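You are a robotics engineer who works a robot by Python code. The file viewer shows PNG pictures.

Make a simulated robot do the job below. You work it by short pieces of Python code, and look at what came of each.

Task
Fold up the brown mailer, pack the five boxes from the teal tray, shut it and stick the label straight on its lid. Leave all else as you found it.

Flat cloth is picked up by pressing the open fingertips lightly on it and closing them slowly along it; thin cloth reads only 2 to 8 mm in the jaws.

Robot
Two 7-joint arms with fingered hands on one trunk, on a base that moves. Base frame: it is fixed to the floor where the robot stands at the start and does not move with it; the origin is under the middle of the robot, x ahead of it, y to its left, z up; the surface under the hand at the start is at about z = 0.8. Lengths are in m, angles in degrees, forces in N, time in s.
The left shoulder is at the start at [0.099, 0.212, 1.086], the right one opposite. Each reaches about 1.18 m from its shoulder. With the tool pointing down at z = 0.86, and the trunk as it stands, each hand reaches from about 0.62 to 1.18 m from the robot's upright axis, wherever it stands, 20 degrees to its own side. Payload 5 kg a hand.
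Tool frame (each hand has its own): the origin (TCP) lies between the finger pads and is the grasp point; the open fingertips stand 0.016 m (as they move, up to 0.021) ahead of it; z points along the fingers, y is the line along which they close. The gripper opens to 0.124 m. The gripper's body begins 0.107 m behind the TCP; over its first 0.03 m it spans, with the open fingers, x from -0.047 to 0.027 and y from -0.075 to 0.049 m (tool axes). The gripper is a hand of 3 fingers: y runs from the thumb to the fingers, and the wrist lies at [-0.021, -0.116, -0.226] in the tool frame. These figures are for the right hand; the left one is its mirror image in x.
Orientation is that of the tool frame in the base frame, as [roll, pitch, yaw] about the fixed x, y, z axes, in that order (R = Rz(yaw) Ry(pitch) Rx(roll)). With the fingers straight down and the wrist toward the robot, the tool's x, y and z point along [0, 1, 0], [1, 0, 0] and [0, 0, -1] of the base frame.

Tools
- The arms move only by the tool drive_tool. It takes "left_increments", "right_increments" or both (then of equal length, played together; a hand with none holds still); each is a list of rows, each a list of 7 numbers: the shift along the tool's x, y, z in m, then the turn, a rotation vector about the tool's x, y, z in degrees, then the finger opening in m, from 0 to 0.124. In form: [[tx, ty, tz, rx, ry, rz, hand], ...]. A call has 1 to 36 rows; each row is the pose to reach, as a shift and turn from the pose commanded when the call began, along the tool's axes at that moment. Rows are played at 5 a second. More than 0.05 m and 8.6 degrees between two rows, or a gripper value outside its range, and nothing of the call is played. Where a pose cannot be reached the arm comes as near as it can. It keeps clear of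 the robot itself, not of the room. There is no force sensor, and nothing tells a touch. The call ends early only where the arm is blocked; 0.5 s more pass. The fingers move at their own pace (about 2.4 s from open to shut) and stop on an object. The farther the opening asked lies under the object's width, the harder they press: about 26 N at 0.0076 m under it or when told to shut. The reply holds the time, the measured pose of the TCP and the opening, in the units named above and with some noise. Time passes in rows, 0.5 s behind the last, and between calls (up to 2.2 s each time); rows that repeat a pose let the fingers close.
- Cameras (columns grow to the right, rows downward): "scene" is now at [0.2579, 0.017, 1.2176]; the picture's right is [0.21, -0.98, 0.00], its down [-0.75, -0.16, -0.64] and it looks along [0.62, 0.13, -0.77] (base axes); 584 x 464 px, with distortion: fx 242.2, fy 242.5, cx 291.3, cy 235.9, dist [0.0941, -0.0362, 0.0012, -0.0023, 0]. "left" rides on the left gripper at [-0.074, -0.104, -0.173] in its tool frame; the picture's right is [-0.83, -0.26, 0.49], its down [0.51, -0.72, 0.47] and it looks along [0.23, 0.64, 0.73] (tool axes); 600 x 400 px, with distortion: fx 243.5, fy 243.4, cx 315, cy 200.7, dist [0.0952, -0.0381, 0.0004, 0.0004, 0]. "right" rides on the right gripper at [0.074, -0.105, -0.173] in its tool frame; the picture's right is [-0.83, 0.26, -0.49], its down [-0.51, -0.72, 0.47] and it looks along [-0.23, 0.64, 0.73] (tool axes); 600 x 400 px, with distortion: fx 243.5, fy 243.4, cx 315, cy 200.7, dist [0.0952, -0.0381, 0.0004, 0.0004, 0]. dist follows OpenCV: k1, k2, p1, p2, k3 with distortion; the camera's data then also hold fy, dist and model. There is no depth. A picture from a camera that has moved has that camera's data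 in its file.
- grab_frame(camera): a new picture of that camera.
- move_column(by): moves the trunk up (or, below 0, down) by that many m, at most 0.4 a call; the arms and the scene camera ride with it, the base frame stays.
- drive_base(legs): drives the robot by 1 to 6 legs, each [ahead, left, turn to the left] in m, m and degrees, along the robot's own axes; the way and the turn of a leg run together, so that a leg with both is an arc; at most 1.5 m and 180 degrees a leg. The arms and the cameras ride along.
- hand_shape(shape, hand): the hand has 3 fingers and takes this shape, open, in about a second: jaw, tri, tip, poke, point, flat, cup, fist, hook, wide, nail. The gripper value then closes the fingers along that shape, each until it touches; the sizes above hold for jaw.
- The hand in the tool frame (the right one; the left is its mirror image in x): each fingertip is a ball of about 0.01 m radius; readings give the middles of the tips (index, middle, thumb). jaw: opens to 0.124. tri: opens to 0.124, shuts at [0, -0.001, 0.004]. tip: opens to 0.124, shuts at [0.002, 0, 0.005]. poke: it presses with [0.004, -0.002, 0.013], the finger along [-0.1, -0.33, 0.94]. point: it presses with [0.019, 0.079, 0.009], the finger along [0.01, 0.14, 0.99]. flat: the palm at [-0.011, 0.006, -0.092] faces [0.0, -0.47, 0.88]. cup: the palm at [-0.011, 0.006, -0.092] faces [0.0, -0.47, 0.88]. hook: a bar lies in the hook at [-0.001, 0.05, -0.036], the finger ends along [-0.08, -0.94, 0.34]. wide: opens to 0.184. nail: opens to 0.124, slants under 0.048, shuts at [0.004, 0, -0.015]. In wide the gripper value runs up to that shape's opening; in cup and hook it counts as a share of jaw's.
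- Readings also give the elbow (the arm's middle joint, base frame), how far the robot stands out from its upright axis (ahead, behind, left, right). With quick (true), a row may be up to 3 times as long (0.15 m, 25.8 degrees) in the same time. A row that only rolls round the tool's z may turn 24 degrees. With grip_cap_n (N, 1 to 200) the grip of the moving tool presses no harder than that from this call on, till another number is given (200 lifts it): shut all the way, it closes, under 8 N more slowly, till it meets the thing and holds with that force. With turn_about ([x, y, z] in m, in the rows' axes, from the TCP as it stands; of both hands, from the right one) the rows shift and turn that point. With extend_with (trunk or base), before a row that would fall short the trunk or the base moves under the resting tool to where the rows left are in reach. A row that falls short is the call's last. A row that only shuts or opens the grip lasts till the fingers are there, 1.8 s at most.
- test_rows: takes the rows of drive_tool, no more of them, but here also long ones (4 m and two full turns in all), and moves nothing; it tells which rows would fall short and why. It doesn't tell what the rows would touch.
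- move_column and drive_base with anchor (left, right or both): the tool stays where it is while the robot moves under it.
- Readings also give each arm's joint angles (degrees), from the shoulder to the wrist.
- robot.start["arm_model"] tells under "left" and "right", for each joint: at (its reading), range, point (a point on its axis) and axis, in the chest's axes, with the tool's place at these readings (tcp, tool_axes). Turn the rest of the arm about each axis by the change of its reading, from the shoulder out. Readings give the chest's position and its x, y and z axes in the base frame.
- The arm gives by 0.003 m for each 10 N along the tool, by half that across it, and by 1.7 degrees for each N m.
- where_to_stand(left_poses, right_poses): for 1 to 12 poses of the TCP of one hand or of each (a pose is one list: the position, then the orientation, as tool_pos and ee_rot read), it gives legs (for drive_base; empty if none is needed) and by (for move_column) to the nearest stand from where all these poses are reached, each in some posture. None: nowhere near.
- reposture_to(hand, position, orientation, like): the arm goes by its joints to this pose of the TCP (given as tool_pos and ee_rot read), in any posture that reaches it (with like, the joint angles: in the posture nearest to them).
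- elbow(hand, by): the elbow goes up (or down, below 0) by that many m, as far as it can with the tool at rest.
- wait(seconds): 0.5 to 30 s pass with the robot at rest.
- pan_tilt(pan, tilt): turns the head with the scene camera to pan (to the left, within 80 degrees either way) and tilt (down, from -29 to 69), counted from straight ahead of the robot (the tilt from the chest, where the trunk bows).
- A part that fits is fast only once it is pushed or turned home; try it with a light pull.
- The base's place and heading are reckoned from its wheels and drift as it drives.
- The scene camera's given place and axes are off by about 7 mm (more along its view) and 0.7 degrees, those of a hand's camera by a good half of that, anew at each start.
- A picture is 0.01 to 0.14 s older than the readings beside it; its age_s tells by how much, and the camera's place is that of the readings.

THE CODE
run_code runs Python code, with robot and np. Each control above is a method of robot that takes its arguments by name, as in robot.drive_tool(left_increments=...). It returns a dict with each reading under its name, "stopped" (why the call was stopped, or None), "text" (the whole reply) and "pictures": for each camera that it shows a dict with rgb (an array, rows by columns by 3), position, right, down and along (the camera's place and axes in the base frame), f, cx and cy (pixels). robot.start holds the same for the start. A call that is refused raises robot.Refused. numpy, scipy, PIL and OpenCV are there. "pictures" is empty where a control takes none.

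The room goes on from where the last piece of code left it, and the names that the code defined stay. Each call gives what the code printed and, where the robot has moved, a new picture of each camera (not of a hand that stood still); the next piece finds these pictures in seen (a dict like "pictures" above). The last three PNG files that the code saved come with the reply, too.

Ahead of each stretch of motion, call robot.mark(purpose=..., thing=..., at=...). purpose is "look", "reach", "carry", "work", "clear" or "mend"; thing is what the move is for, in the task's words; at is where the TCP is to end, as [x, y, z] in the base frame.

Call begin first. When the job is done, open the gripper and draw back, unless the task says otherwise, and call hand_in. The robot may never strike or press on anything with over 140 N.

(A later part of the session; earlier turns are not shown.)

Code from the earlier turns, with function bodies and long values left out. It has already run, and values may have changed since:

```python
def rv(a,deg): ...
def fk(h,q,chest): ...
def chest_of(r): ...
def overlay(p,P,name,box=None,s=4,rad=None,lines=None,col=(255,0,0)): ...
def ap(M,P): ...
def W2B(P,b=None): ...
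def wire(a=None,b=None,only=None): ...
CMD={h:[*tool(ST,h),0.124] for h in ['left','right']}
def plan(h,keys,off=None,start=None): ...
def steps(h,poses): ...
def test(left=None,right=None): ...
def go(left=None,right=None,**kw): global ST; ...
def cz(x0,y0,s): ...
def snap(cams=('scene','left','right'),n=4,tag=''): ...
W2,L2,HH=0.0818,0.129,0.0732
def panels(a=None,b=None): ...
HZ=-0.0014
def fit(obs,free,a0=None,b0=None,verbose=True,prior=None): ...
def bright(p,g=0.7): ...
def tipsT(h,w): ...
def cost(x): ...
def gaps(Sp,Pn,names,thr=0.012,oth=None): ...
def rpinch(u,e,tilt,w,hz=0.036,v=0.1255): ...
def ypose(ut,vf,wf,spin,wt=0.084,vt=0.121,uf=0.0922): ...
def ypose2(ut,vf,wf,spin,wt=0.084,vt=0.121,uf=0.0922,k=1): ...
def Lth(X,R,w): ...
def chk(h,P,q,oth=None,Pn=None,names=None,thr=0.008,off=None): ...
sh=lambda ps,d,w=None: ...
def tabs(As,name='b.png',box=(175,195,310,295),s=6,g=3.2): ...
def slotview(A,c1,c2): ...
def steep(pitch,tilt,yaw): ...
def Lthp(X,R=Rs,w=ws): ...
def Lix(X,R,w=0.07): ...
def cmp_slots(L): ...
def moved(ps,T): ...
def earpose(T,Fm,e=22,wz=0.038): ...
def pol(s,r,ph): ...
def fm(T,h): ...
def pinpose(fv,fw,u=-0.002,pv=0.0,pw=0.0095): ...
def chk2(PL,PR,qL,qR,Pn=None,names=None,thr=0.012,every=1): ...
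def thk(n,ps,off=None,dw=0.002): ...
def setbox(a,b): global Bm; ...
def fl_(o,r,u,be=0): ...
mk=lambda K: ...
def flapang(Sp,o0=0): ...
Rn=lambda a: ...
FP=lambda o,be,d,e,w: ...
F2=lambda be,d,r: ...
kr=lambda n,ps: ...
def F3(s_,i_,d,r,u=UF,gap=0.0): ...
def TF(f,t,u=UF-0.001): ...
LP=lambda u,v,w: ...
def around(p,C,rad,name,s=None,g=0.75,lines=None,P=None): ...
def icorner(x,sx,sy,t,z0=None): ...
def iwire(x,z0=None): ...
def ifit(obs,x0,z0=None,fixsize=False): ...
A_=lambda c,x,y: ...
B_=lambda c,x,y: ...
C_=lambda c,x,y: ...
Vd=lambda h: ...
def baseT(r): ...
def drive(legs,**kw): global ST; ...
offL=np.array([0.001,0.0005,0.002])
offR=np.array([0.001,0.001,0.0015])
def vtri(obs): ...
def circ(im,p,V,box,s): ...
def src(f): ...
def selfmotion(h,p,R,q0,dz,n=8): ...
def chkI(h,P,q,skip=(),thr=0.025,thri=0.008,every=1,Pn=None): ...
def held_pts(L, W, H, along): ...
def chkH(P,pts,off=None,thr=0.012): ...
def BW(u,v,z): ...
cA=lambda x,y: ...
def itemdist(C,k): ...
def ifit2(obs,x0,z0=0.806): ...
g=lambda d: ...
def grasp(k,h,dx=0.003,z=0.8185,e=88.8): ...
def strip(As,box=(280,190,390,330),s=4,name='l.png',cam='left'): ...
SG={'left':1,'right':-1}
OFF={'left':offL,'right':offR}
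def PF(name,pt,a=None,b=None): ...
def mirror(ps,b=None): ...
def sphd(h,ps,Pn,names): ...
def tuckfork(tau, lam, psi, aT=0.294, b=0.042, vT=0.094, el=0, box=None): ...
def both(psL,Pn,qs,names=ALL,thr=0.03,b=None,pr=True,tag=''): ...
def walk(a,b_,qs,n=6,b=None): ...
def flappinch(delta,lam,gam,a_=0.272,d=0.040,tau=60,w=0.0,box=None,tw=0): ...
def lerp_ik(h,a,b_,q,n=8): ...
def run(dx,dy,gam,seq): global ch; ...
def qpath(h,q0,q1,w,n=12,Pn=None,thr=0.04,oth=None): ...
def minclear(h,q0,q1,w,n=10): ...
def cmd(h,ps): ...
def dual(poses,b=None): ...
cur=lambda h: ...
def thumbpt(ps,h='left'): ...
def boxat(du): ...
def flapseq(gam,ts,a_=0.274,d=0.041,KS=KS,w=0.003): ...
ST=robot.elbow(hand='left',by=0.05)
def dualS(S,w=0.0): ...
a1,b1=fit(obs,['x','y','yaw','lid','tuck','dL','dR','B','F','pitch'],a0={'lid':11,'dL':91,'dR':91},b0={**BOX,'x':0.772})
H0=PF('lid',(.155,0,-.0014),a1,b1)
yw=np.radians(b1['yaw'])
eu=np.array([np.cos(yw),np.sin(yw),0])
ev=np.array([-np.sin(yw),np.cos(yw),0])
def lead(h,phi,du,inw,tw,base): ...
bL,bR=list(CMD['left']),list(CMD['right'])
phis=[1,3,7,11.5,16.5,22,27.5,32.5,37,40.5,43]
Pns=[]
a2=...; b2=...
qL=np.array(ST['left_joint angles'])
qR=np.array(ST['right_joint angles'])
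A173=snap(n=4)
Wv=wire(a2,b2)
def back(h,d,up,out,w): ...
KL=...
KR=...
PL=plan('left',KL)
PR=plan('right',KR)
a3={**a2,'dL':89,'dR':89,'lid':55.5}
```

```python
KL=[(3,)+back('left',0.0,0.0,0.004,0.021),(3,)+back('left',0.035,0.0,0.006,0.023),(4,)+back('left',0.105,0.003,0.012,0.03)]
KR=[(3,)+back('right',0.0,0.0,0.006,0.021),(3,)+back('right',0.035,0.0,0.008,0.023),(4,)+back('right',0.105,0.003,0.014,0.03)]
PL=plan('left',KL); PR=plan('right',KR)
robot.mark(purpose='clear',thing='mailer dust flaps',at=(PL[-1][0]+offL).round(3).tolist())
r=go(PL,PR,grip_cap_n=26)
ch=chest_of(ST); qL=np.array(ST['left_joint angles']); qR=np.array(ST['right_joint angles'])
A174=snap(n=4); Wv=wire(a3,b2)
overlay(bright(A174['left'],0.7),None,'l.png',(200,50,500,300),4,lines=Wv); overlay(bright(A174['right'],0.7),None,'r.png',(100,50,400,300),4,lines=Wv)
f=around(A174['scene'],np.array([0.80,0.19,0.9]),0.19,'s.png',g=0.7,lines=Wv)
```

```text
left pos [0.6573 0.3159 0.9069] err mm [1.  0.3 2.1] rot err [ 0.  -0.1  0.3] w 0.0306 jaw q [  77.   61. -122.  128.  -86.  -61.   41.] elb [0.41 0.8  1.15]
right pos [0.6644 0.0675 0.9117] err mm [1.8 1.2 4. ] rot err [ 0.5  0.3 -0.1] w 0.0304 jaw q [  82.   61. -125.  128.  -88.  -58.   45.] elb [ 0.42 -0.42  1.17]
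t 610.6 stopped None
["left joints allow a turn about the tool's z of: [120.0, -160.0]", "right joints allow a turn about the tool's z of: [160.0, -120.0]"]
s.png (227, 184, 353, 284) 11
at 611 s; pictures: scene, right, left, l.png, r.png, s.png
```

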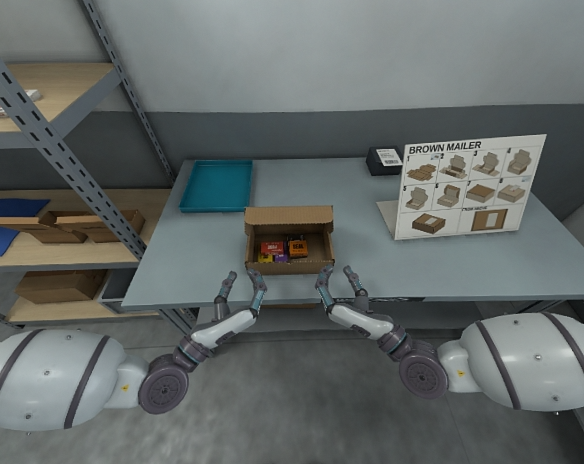

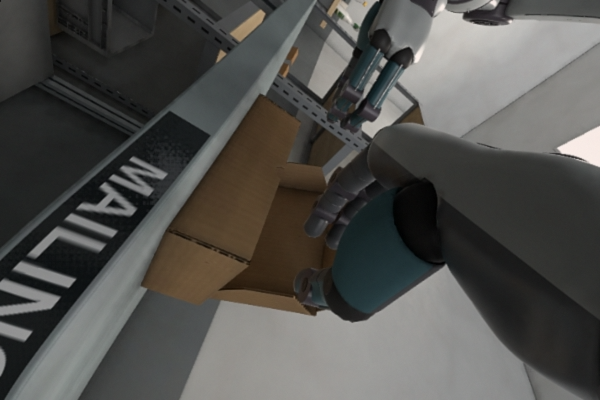

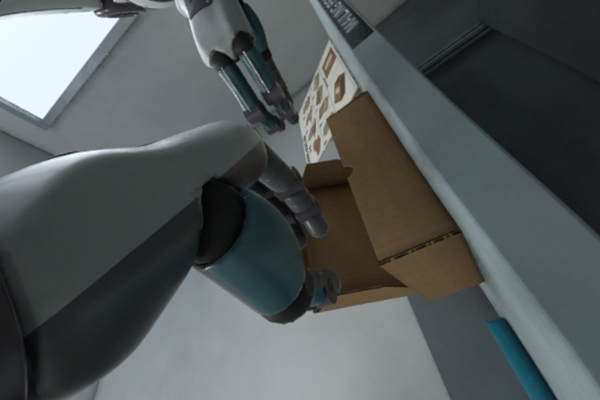

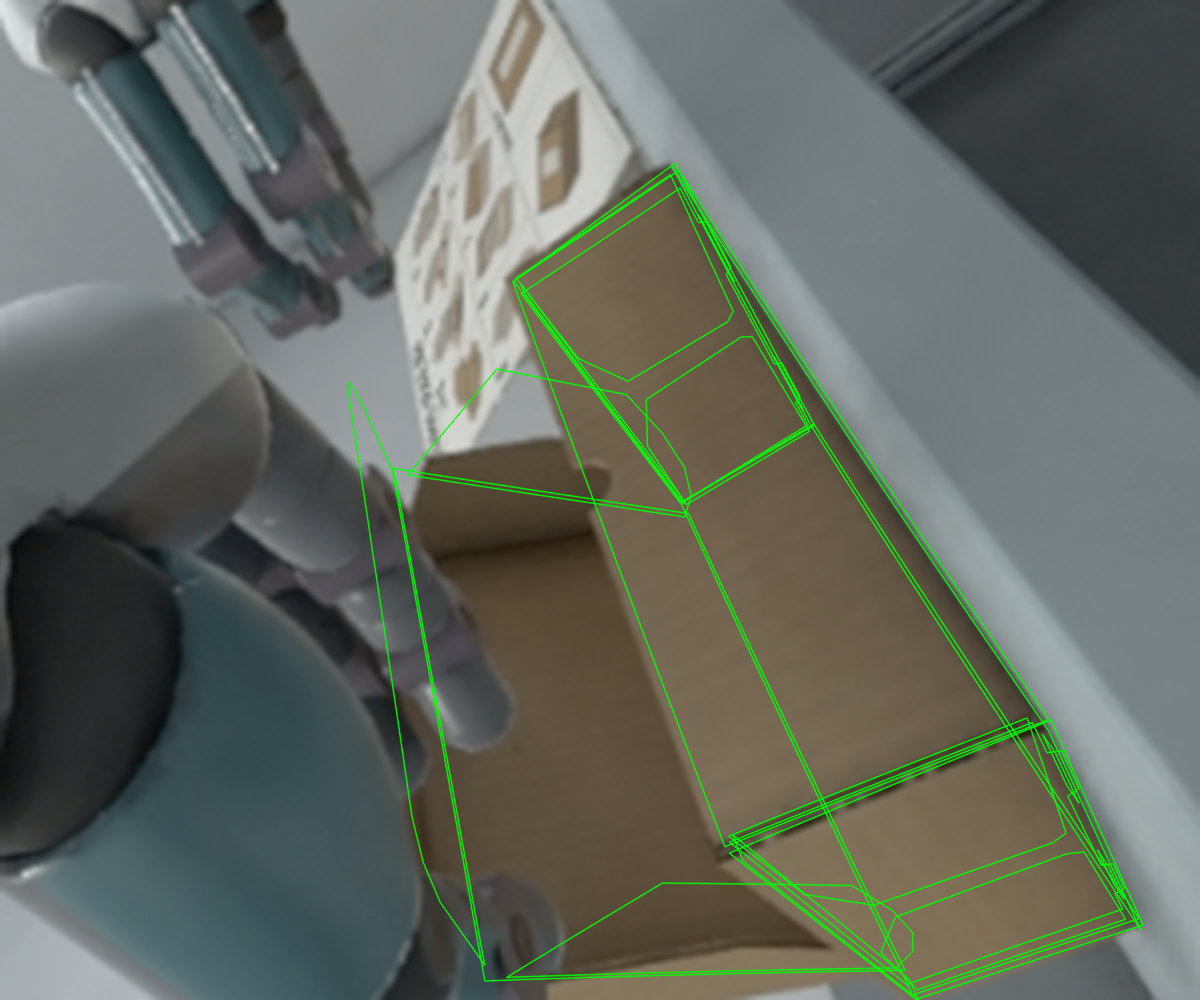

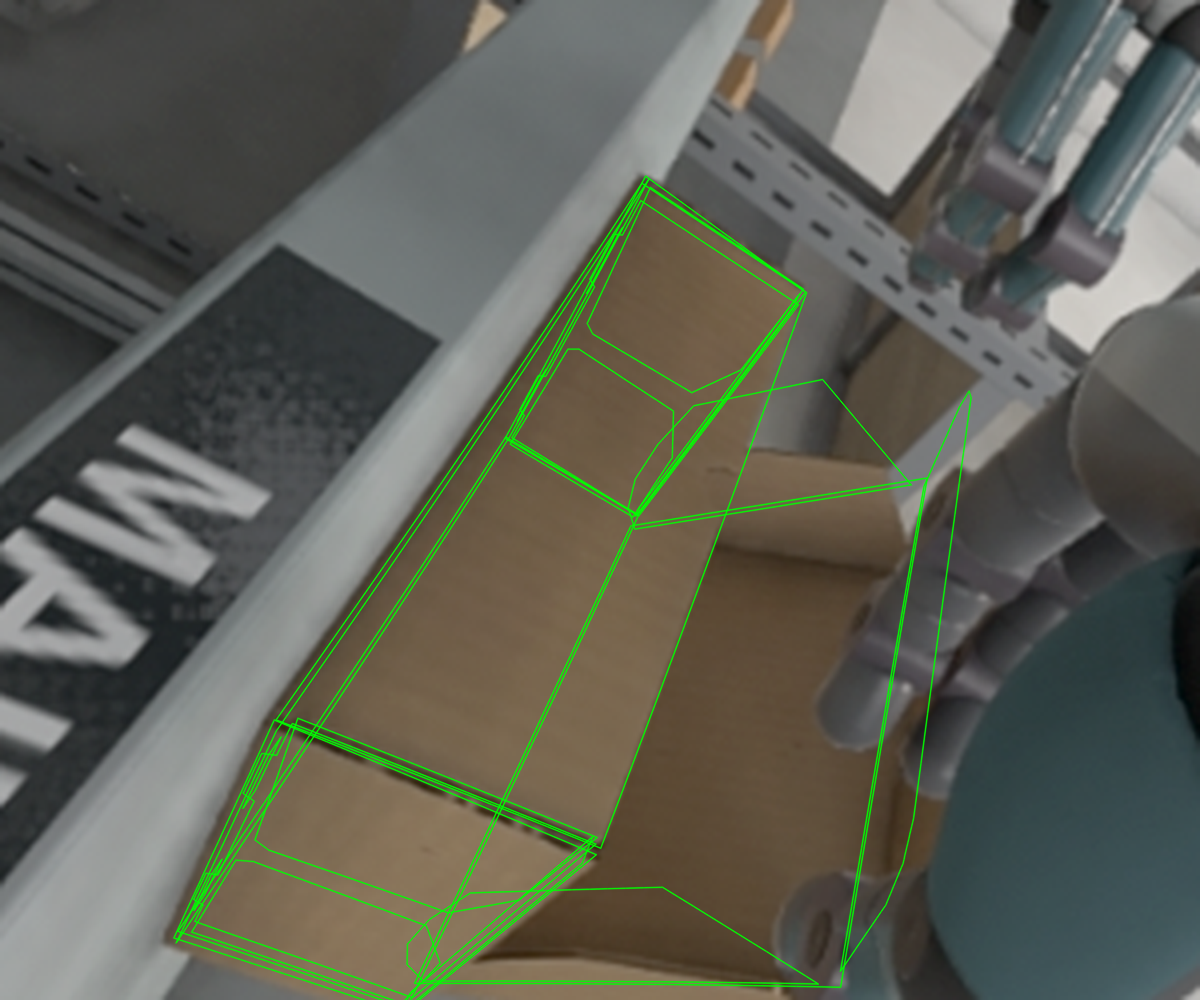

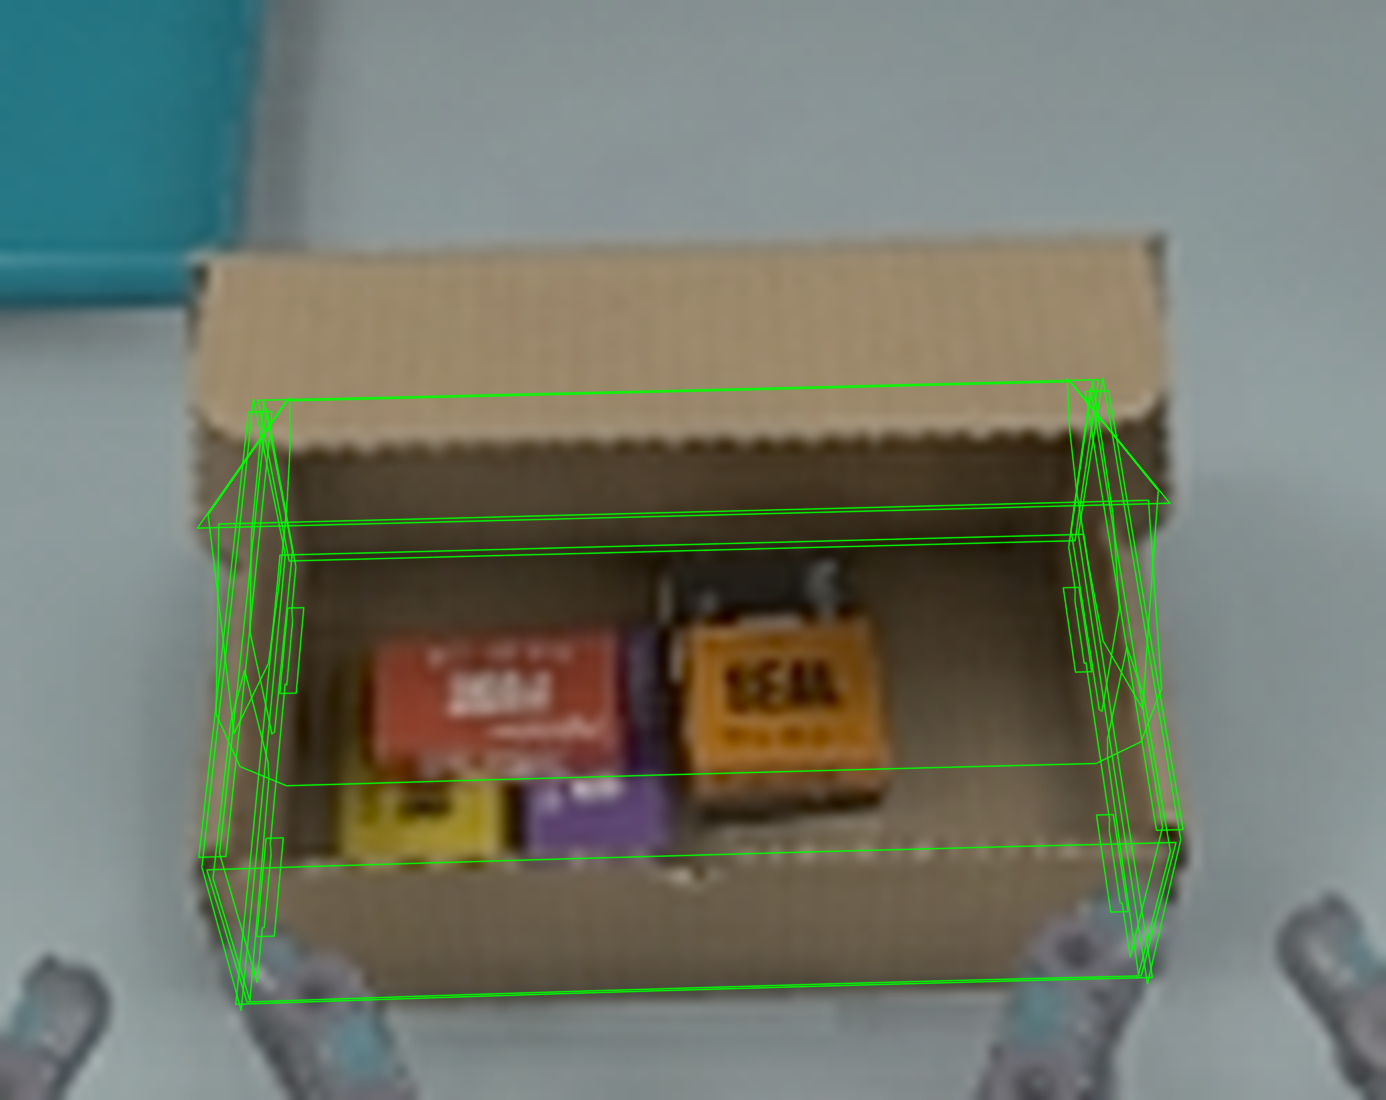

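```python
overlay(bright(A174['left'],0.55),None,'l.png',(295,150,455,320),7); cl=cz(295,150,7)
overlay(bright(A174['right'],0.55),None,'r.png',(180,150,340,325),7); cr=cz(180,150,7)
f=around(A174['scene'],np.array([0.80,0.19,0.92]),0.16,'s.png',g=0.55)
```

```text
s.png (235, 187, 343, 273) 12
at 611 s; pictures: l.png, r.png, s.png
```

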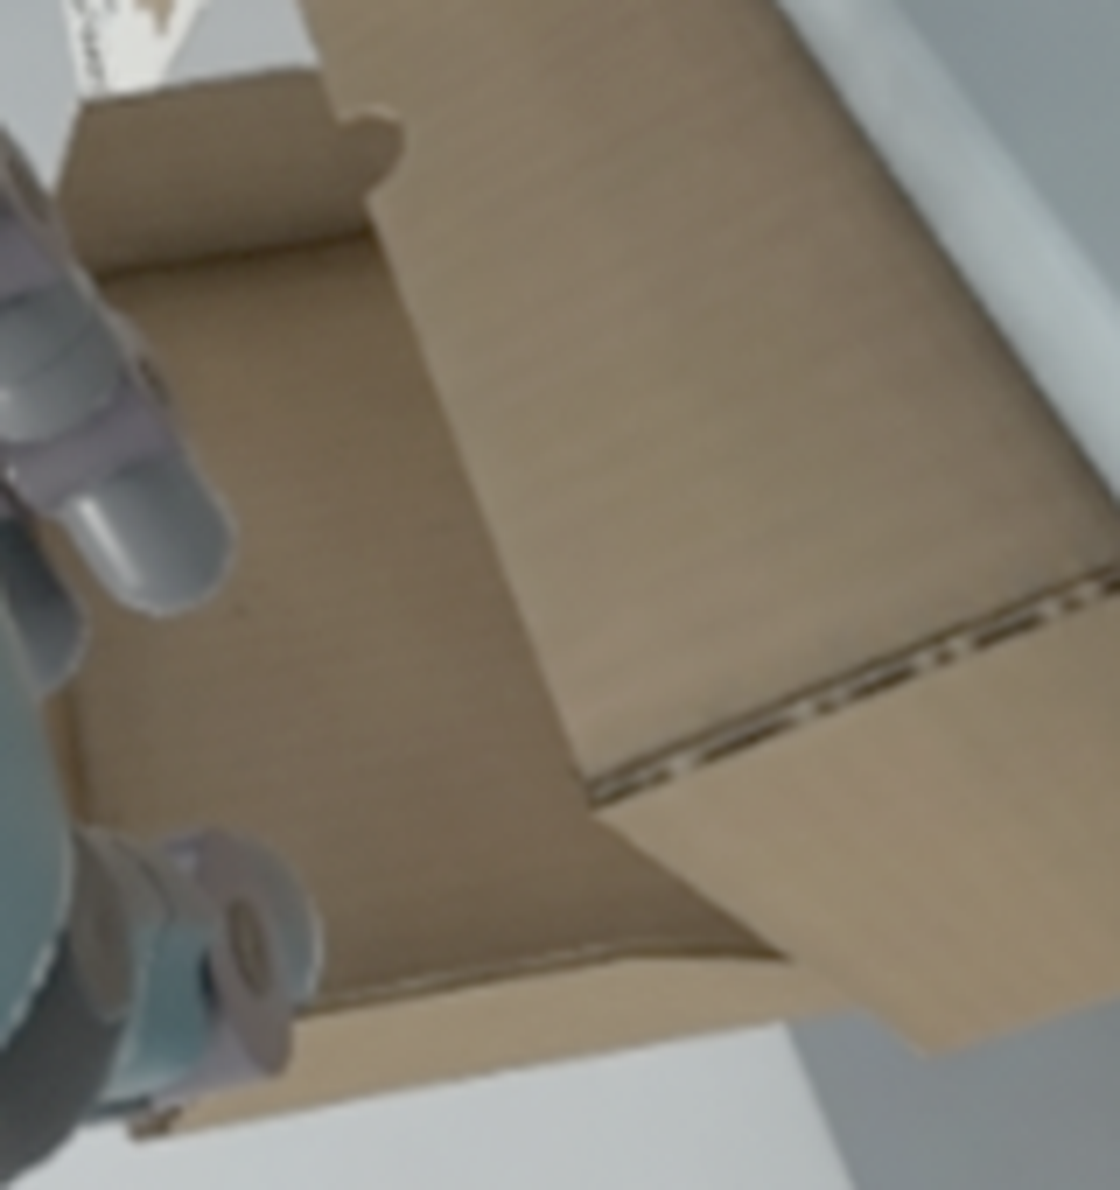

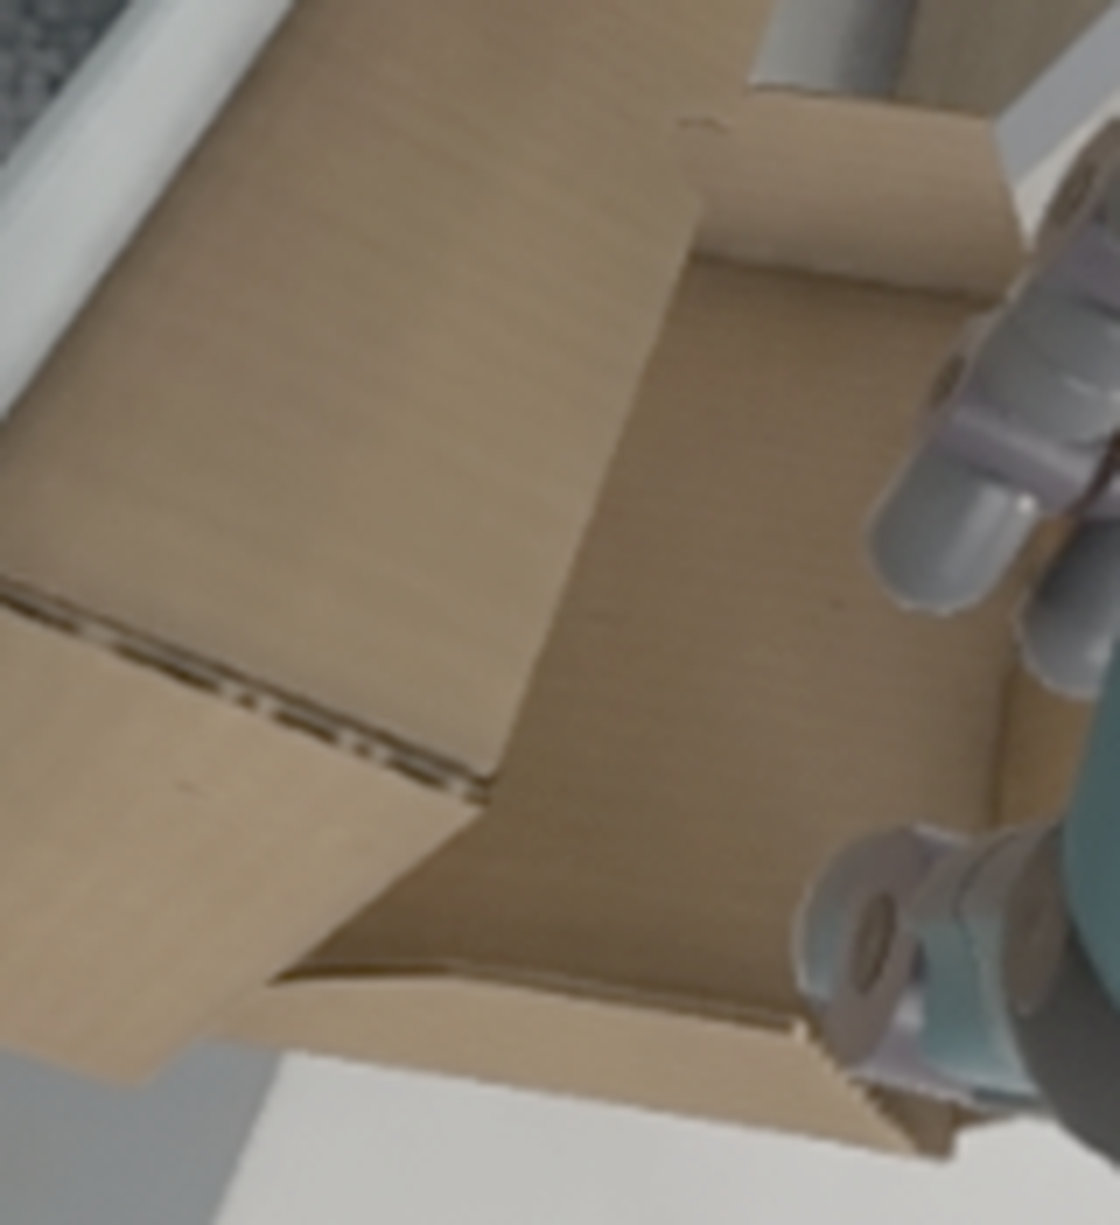

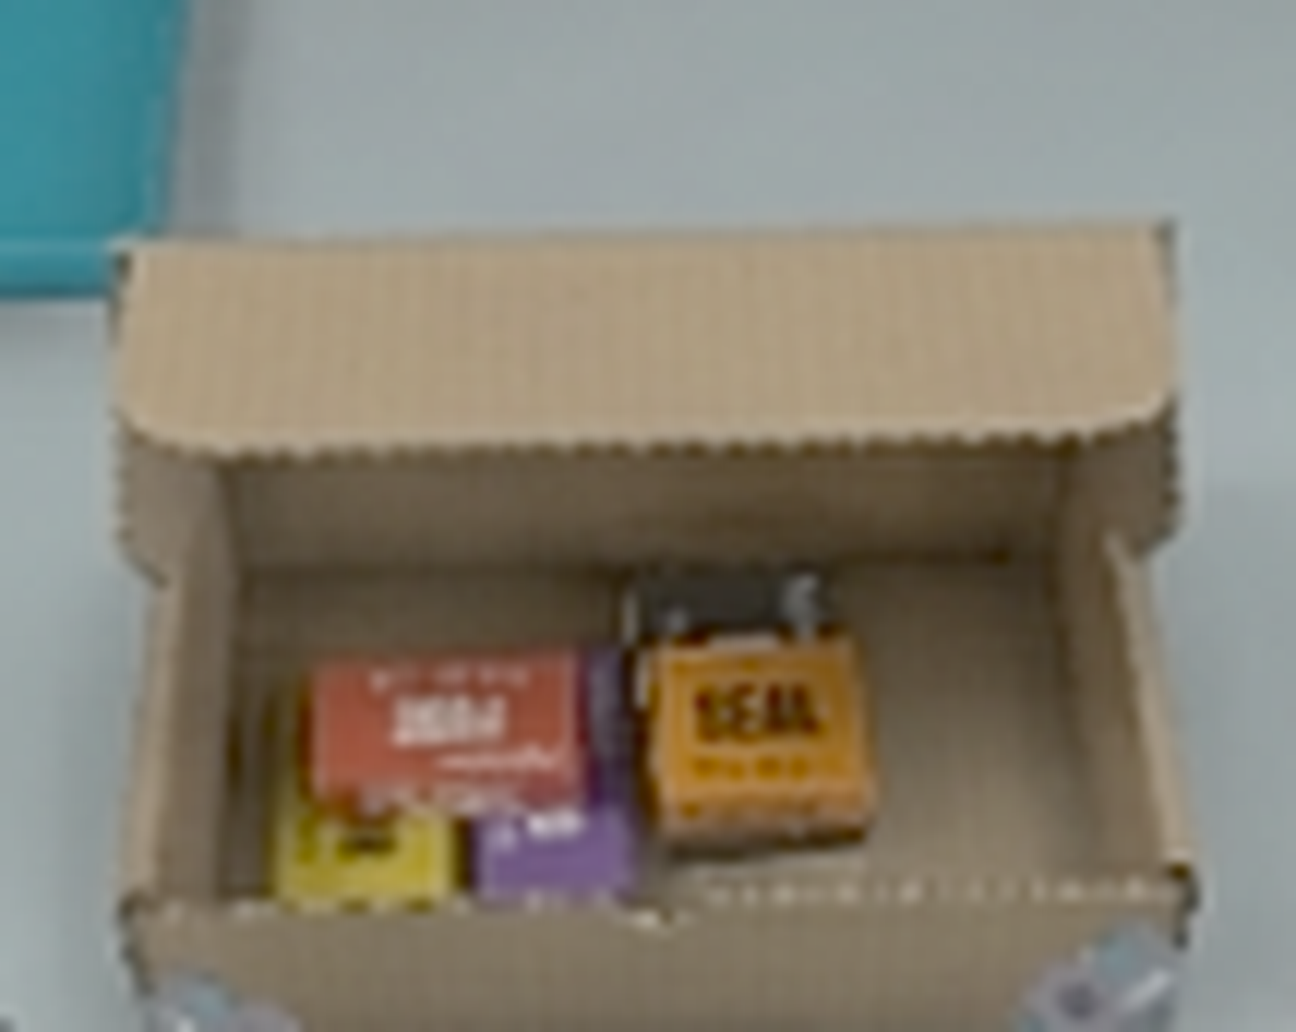

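```python
pl,pr_,sc=A174['left'],A174['right'],A174['scene']
obs=[(pl,'dR',(.286,-.181),cl(80,103)),(pl,'dR',(.223,-.181),cl(300,68)),(pl,'dL',(.223,.181,-.0014),cl(635,948)),(pl,'dL',((.223,.181,-.0014),(.286,.181,-.0014)),cl(320,1006)),(pl,'lid',(.315,.118,-.002),cl(130,1138)),(pl,'dL',((.2,.118,-.0027),(.3,.118,-.0027)),cl(760,1026)),(pl,'dR',((.2,-.118),(.3,-.118)),cl(120,277)),(pl,'dR',((.2,-.118),(.3,-.118)),cl(360,236)),(pl,'F',(-.155,.1262,-.002),cl(588,788)),
     (pr_,'dL',(.286,.181),cr(997,120)),(pr_,'dL',(.223,.181),cr(770,86)),(pr_,'dR',(.223,-.181,-.0014),cr(445,968)),(pr_,'dR',(.286,-.181,-.0014),cr(802,1026)),(pr_,'lid',(.315,-.118,-.002),cr(952,1162)),(pr_,'dR',((.2,-.118,-.0027),(.3,-.118,-.0027)),cr(300,1053)),(pr_,'dL',((.2,.118),(.3,.118)),cr(720,260)),(pr_,'dL',((.2,.118),(.3,.118)),cr(970,297)),(pr_,'F',(-.155,-.1262,-.002),cr(494,782)),
     (sc,'F',(-.155,.1262),f(125,912)),(sc,'F',(-.155,-.1262),f(1192,888)),(sc,'tuck',((.381,-.09),(.381,.09)),f(300,452)),(sc,'tuck',((.381,-.09),(.381,.09)),f(1000,435)),(sc,'lid',((.315,-.09,-.002),(.315,.09,-.002)),f(300,241)),(sc,'lid',((.315,-.09,-.002),(.315,.09,-.002)),f(1000,225)),
     (sc,'dL',(.223,.181),f(120,545)),(sc,'dR',(.223,-.181),f(1178,522))]
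a1,b1=fit(obs,['x','y','yaw','lid','tuck','dL','dR','B'],a0={'lid':33,'dL':80,'dR':80,'B':89},b0={**b2,'pitch':0})
setbox(a1,b1)
Pn=panels()
for nm in ('dL','dR'): print(nm,W2B(ap(Pn[nm][0],Pn[nm][1]+[0,0,-.0027])).round(4).tolist())
print('sL',W2B(ap(*Pn['sL'])).round(4).tolist(),'iL',W2B(ap(Pn['iL'][0],Pn['iL'][1][[0,1]]+[0,0,-.0027])).round(4).tolist())
overlay(bright(pl,0.55),None,'l.png',(295,150,455,320),7,lines=wire(only=['lid','dL','dR','tuck','sL','F'])); around(sc,np.array([0.80,0.19,0.92]),0.16,'s.png',g=0.55,lines=wire(only=['lid','dL','dR','tuck','sL','sR','F']))
```

```text
{'x': (np.float64(0.8062), np.float64(1.6)), 'y': (np.float64(0.1934), np.float64(0.7)), 'yaw': (np.float64(1.3759), np.float64(0.3)), 'lid': (np.float64(33.1), np.float64(1.5)), 'tuck': (np.float64(53.2), np.float64(2.6)), 'dL': (np.float64(87.0), np.float64(1.0)), 'dR': (np.float64(87.0), np.float64(1.0)), 'B': (np.float64(88.6), np.float64(1.4))}
res [0.4 2.3 0.8 0.2 1.  0.8 0.6 0.2 2.6 0.6 0.5 0.2 1.3 1.  0.2 0.6 0.4 0.2 0.5 0.5 0.  0.  0.  0.  5.6 5.2]
dL [[0.0826, 0.1193, 0.0735], [0.0686, 0.12, 0.0696], [0.0481, 0.1209, 0.0722], [0.0221, 0.1218, 0.0821], [-0.0056, 0.1226, 0.0966], [-0.0387, 0.1226, 0.1502], [0.0038, 0.1193, 0.2012]]
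dR [[0.0826, -0.1193, 0.0735], [0.0686, -0.12, 0.0696], [0.0481, -0.1208, 0.0722], [0.0221, -0.1217, 0.0821], [-0.0056, -0.1226, 0.0966], [-0.0387, -0.1226, 0.1502], [0.0038, -0.1193, 0.2012]]
sL [[-0.079, 0.129, 0.0702], [-0.079, 0.122, 0.0702], [0.079, 0.122, 0.0702], [0.079, 0.129, 0.0702]] iL [[-0.079, 0.1207, 0.0716], [-0.0757, 0.1207, 0.0013]]
s.png (235, 187, 343, 273) 12
at 611 s; pictures: l.png, s.png
```

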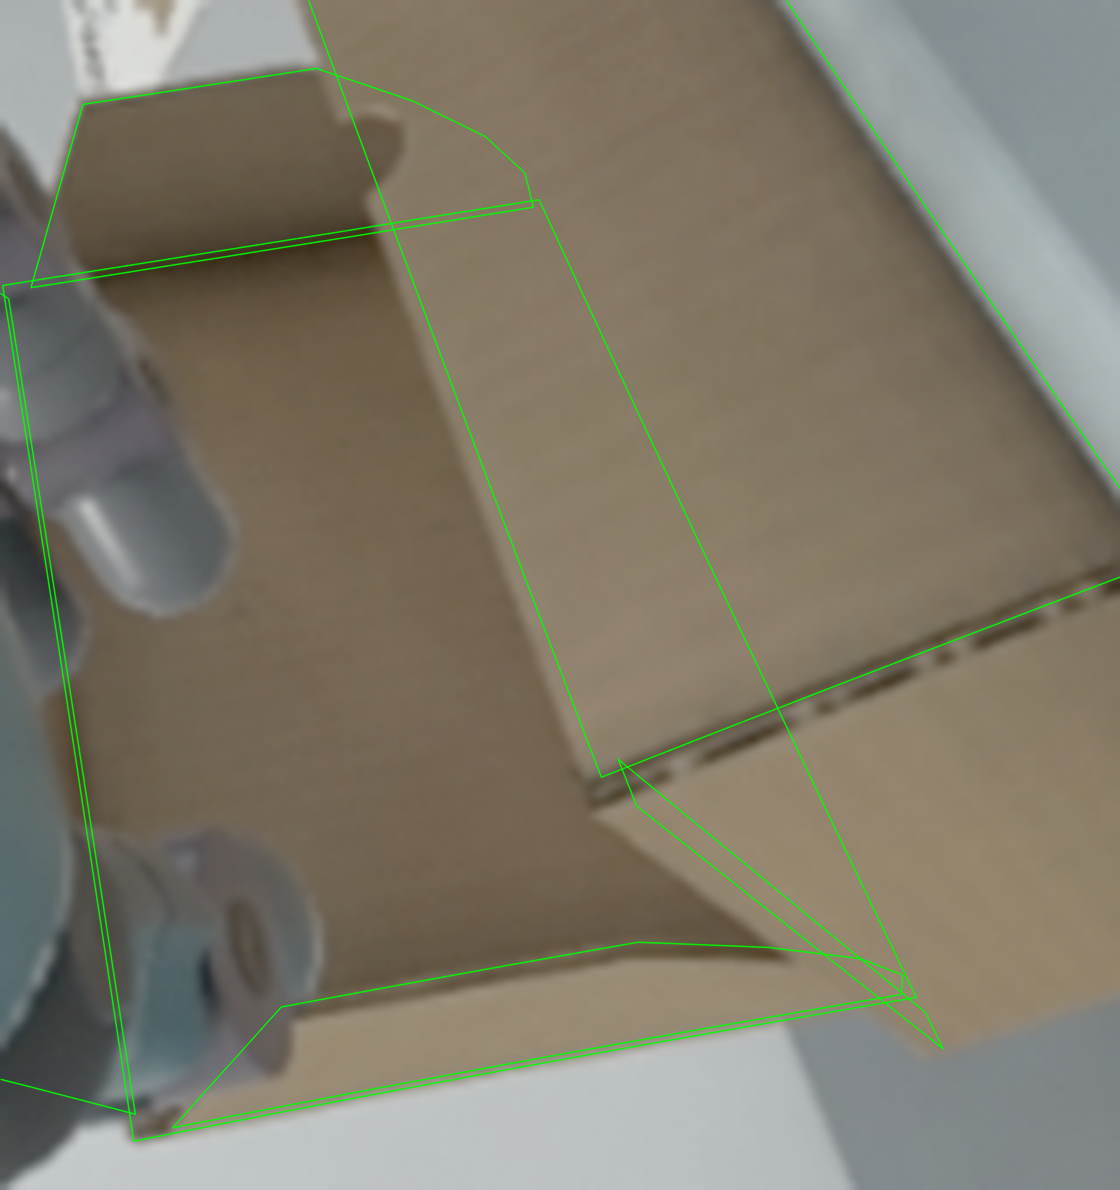

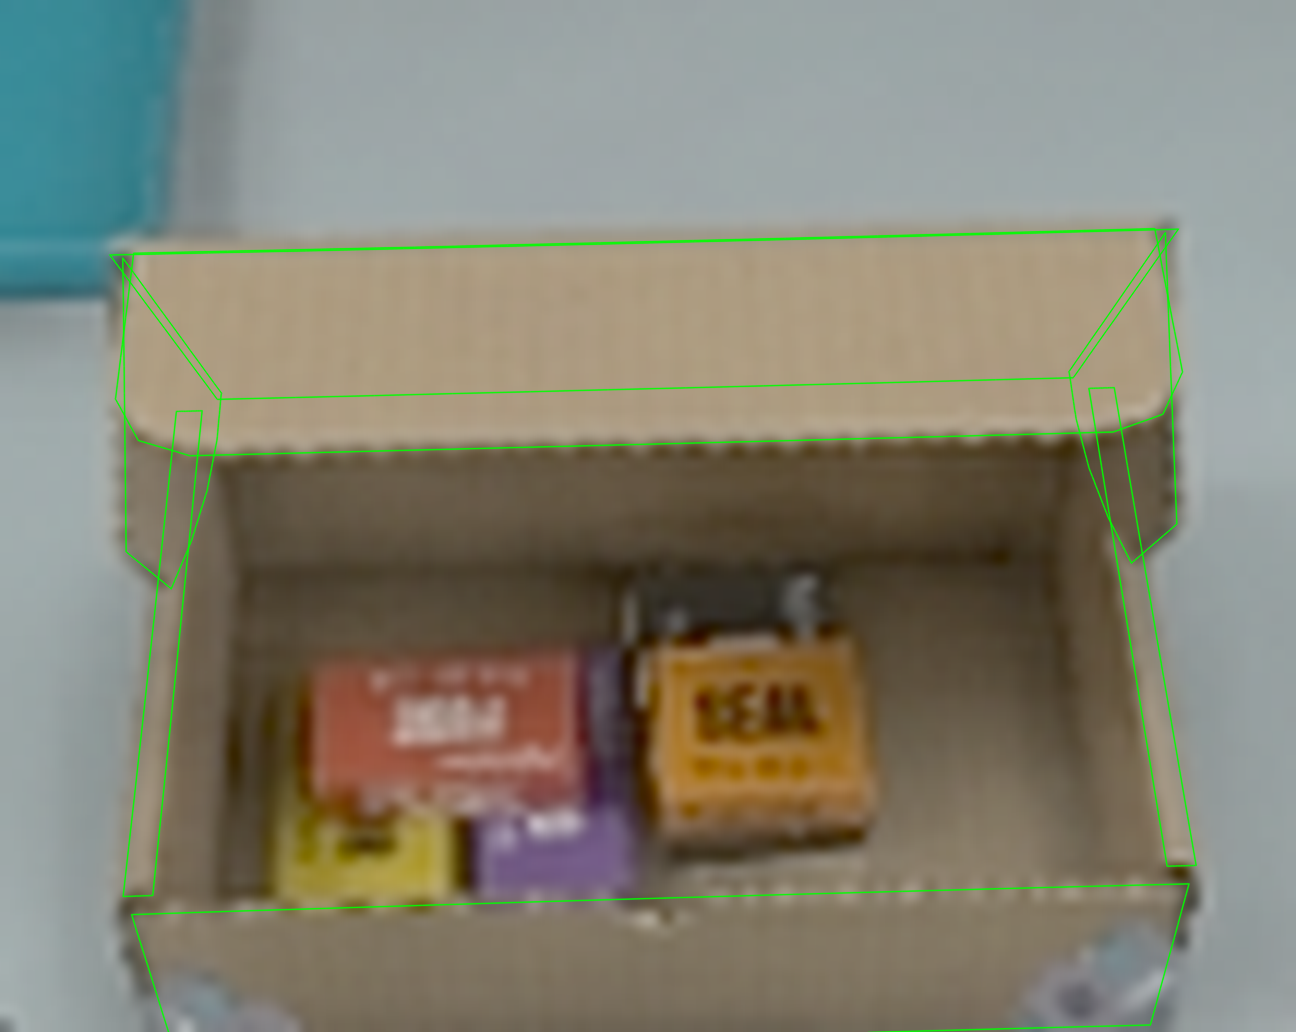

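```python
import inspect
A175=snap()
print(A175.keys())
```

```text
dict_keys(['scene_raw', 'scene', 'left_raw', 'left', 'right_raw', 'right', 'st', 'tag'])
at 611 s; pictures: none, as the robot has not moved
```

```python
from PIL import Image
Image.fromarray(bright(A175['scene'])['rgb'] if isinstance(bright(A175['scene']),dict) else bright(A175['scene'])).resize((1168,928),Image.LANCZOS).save('s.png')
Image.fromarray(np.asarray(A175['left']['rgb']).astype(np.uint8)).resize((1200,800),Image.LANCZOS).save('l.png')
Image.fromarray(np.asarray(A175['right']['rgb']).astype(np.uint8)).resize((1200,800),Image.LANCZOS).save('r.png')
```

```text
at 611 s; pictures: s.png, l.png, r.png
```

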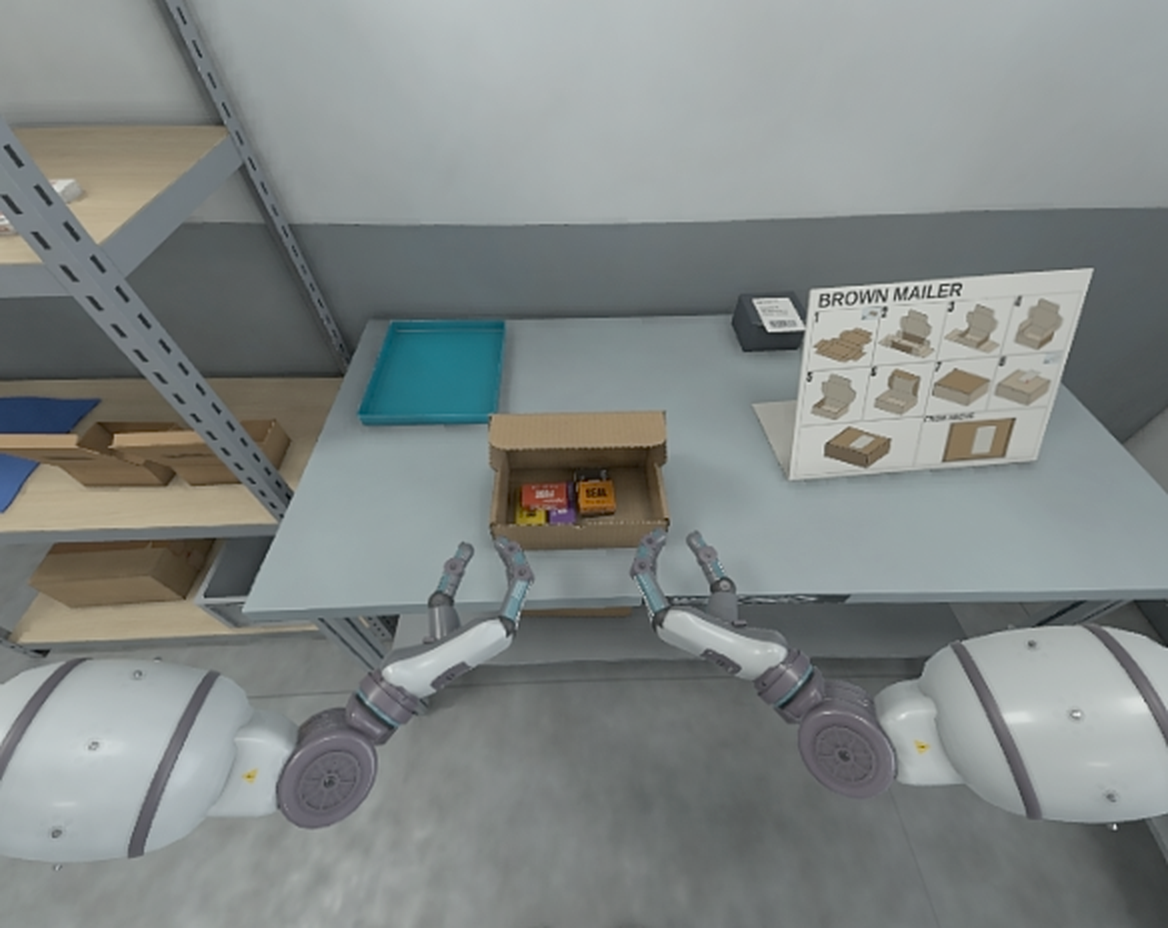

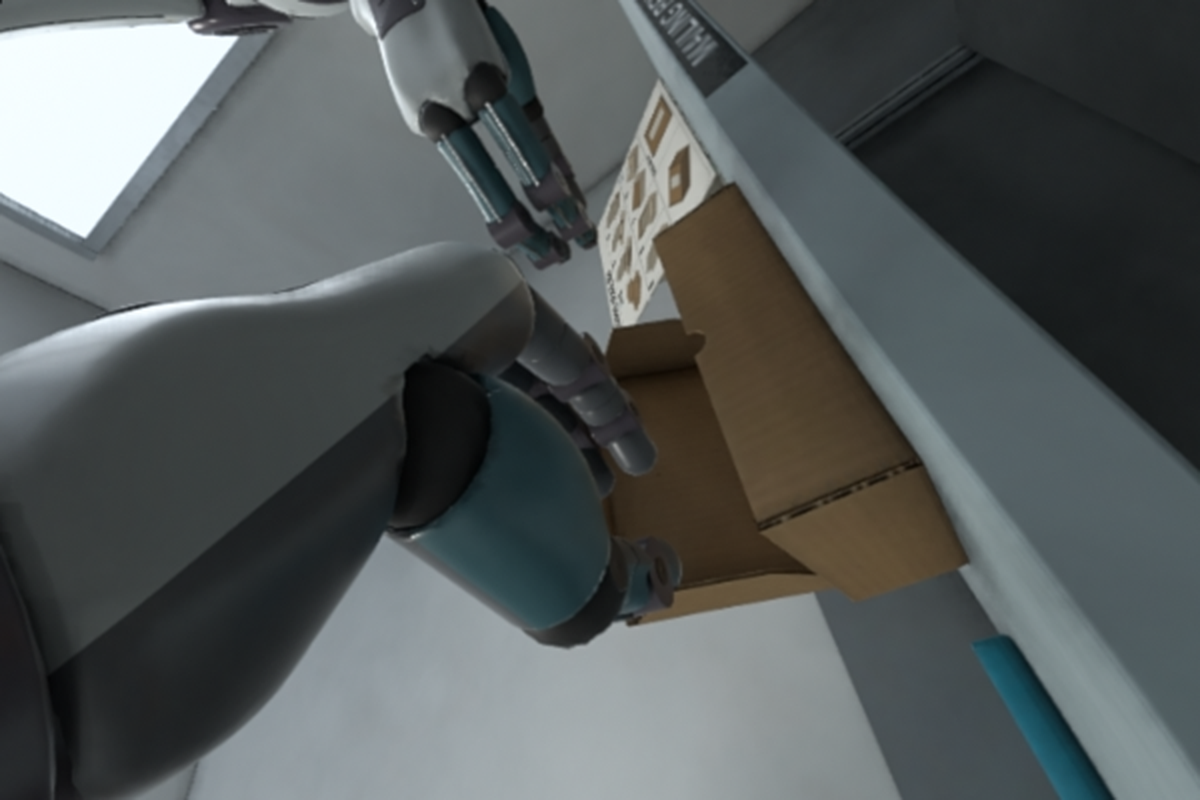

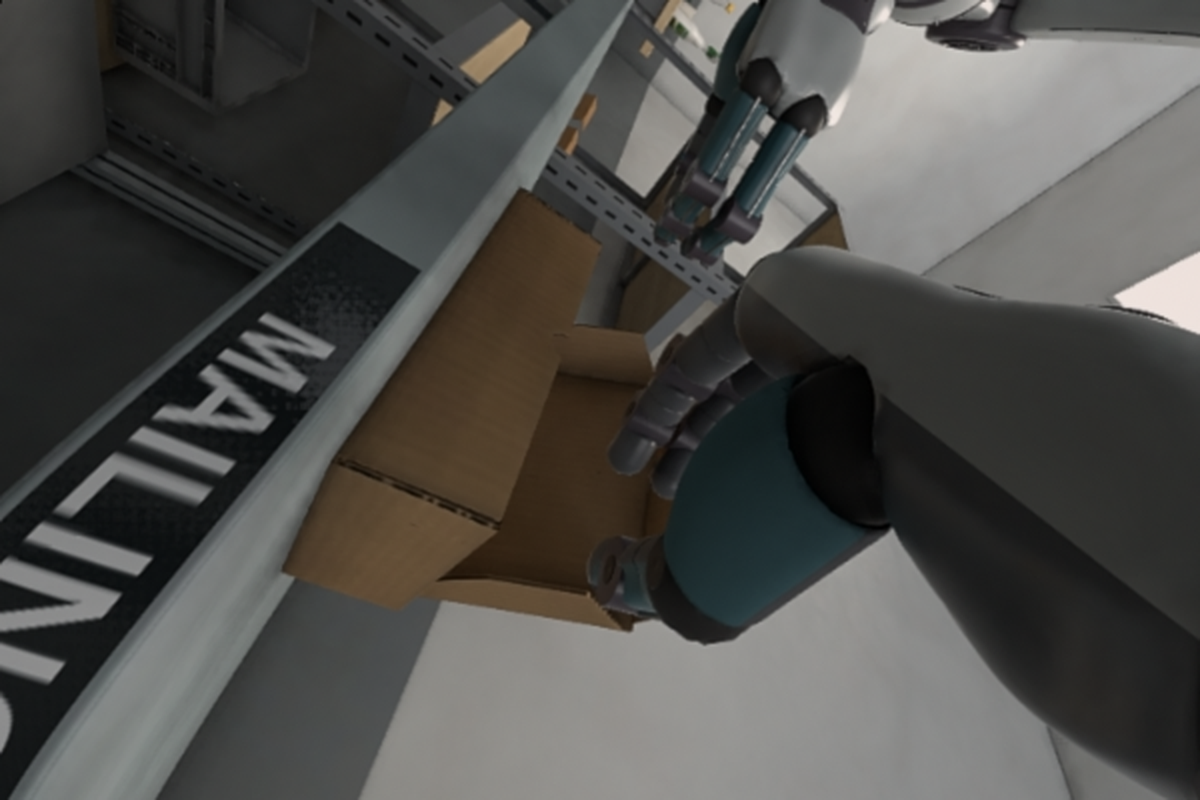

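```python
print(W2,L2,HH,HZ, offL,offR,OFF)
ch=chest_of(ST); print(ch); print(qL,qR)
print({k:ST[k] for k in ST if 'joint' in k})
print(fk('left',qL,ch)[2].round(3))
for w in (0.03,0.04,0.06,0.11): print(w,tipsT('left',w).round(4).tolist())
Pn0=panels()
for k in ('F','B','lid','tuck'):
    M,P=Pn0[k]; print(k,W2B(ap(M,P)).round(4).tolist())
```

```text
0.0818 0.129 0.0732 -0.0014 [ 0.001  -0.0008  0.0028] [0.002  0.001  0.0014] {'left': array([ 0.001 , -0.0008,  0.0028]), 'right': array([0.002 , 0.001 , 0.0014])}
(array([0.187 , 0.1903, 1.3139]), array([[ 0.9379,  0.0006,  0.3468],
       [-0.0006,  1.    , -0.0002],
       [-0.3468, -0.    ,  0.9379]]))
[  76.8   60.7 -121.7  127.9  -86.3  -61.1   41.2] [  81.7   61.2 -125.   127.5  -88.   -58.2   45.1]
{'left_joint angles': [76.8, 60.7, -121.7, 127.9, -86.3, -61.1, 41.2], 'right_joint angles': [81.7, 61.2, -125.0, 127.5, -88.0, -58.2, 45.1], "left joints allow a turn about the tool's z of": [120.0, -160.0], "right joints allow a turn about the tool's z of": [160.0, -120.0]}
[[0.206 0.318 1.307]
 [0.206 0.402 1.307]
 [0.265 0.527 1.268]
 [0.413 0.804 1.147]
 [0.433 0.698 1.05 ]
 [0.436 0.438 0.899]
 [0.478 0.404 0.905]]
0.03 [[-0.0085, 0.0249, 0.0048], [0.016, 0.0249, 0.005], [0.0, -0.0254, 0.004]]
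0.04 [[-0.0085, 0.0298, 0.0048], [0.016, 0.0298, 0.005], [0.0, -0.0303, 0.004]]
0.06 [[-0.0085, 0.0398, 0.0048], [0.016, 0.0398, 0.005], [0.0, -0.0403, 0.004]]
0.11 [[-0.0085, 0.0646, 0.0048], [0.016, 0.0646, 0.005], [0.0, -0.0651, 0.0026]]
F [[-0.0804, -0.1262, -0.0013], [-0.0852, -0.1262, 0.0717], [-0.0852, 0.1262, 0.0717], [-0.0804, 0.1262, -0.0013]]
B [[0.0804, -0.1262, -0.0014], [0.0822, -0.1262, 0.0718], [0.0822, 0.1262, 0.0718], [0.0804, 0.1262, -0.0014]]
lid [[0.0824, -0.118, 0.071], [-0.0017, -0.118, 0.2072], [-0.0017, 0.118, 0.2072], [0.0824, 0.118, 0.071]]
tuck [[-0.0006, -0.113, 0.2065], [-0.0484, -0.112, 0.2108], [-0.0614, -0.106, 0.2119], [-0.0663, -0.095, 0.2124], [-0.0663, 0.095, 0.2124], [-0.0614, 0.106, 0.2119], [-0.0484, 0.112, 0.2108], [-0.0006, 0.113, 0.2065]]
at 611 s; pictures: none, as the robot has not moved
```

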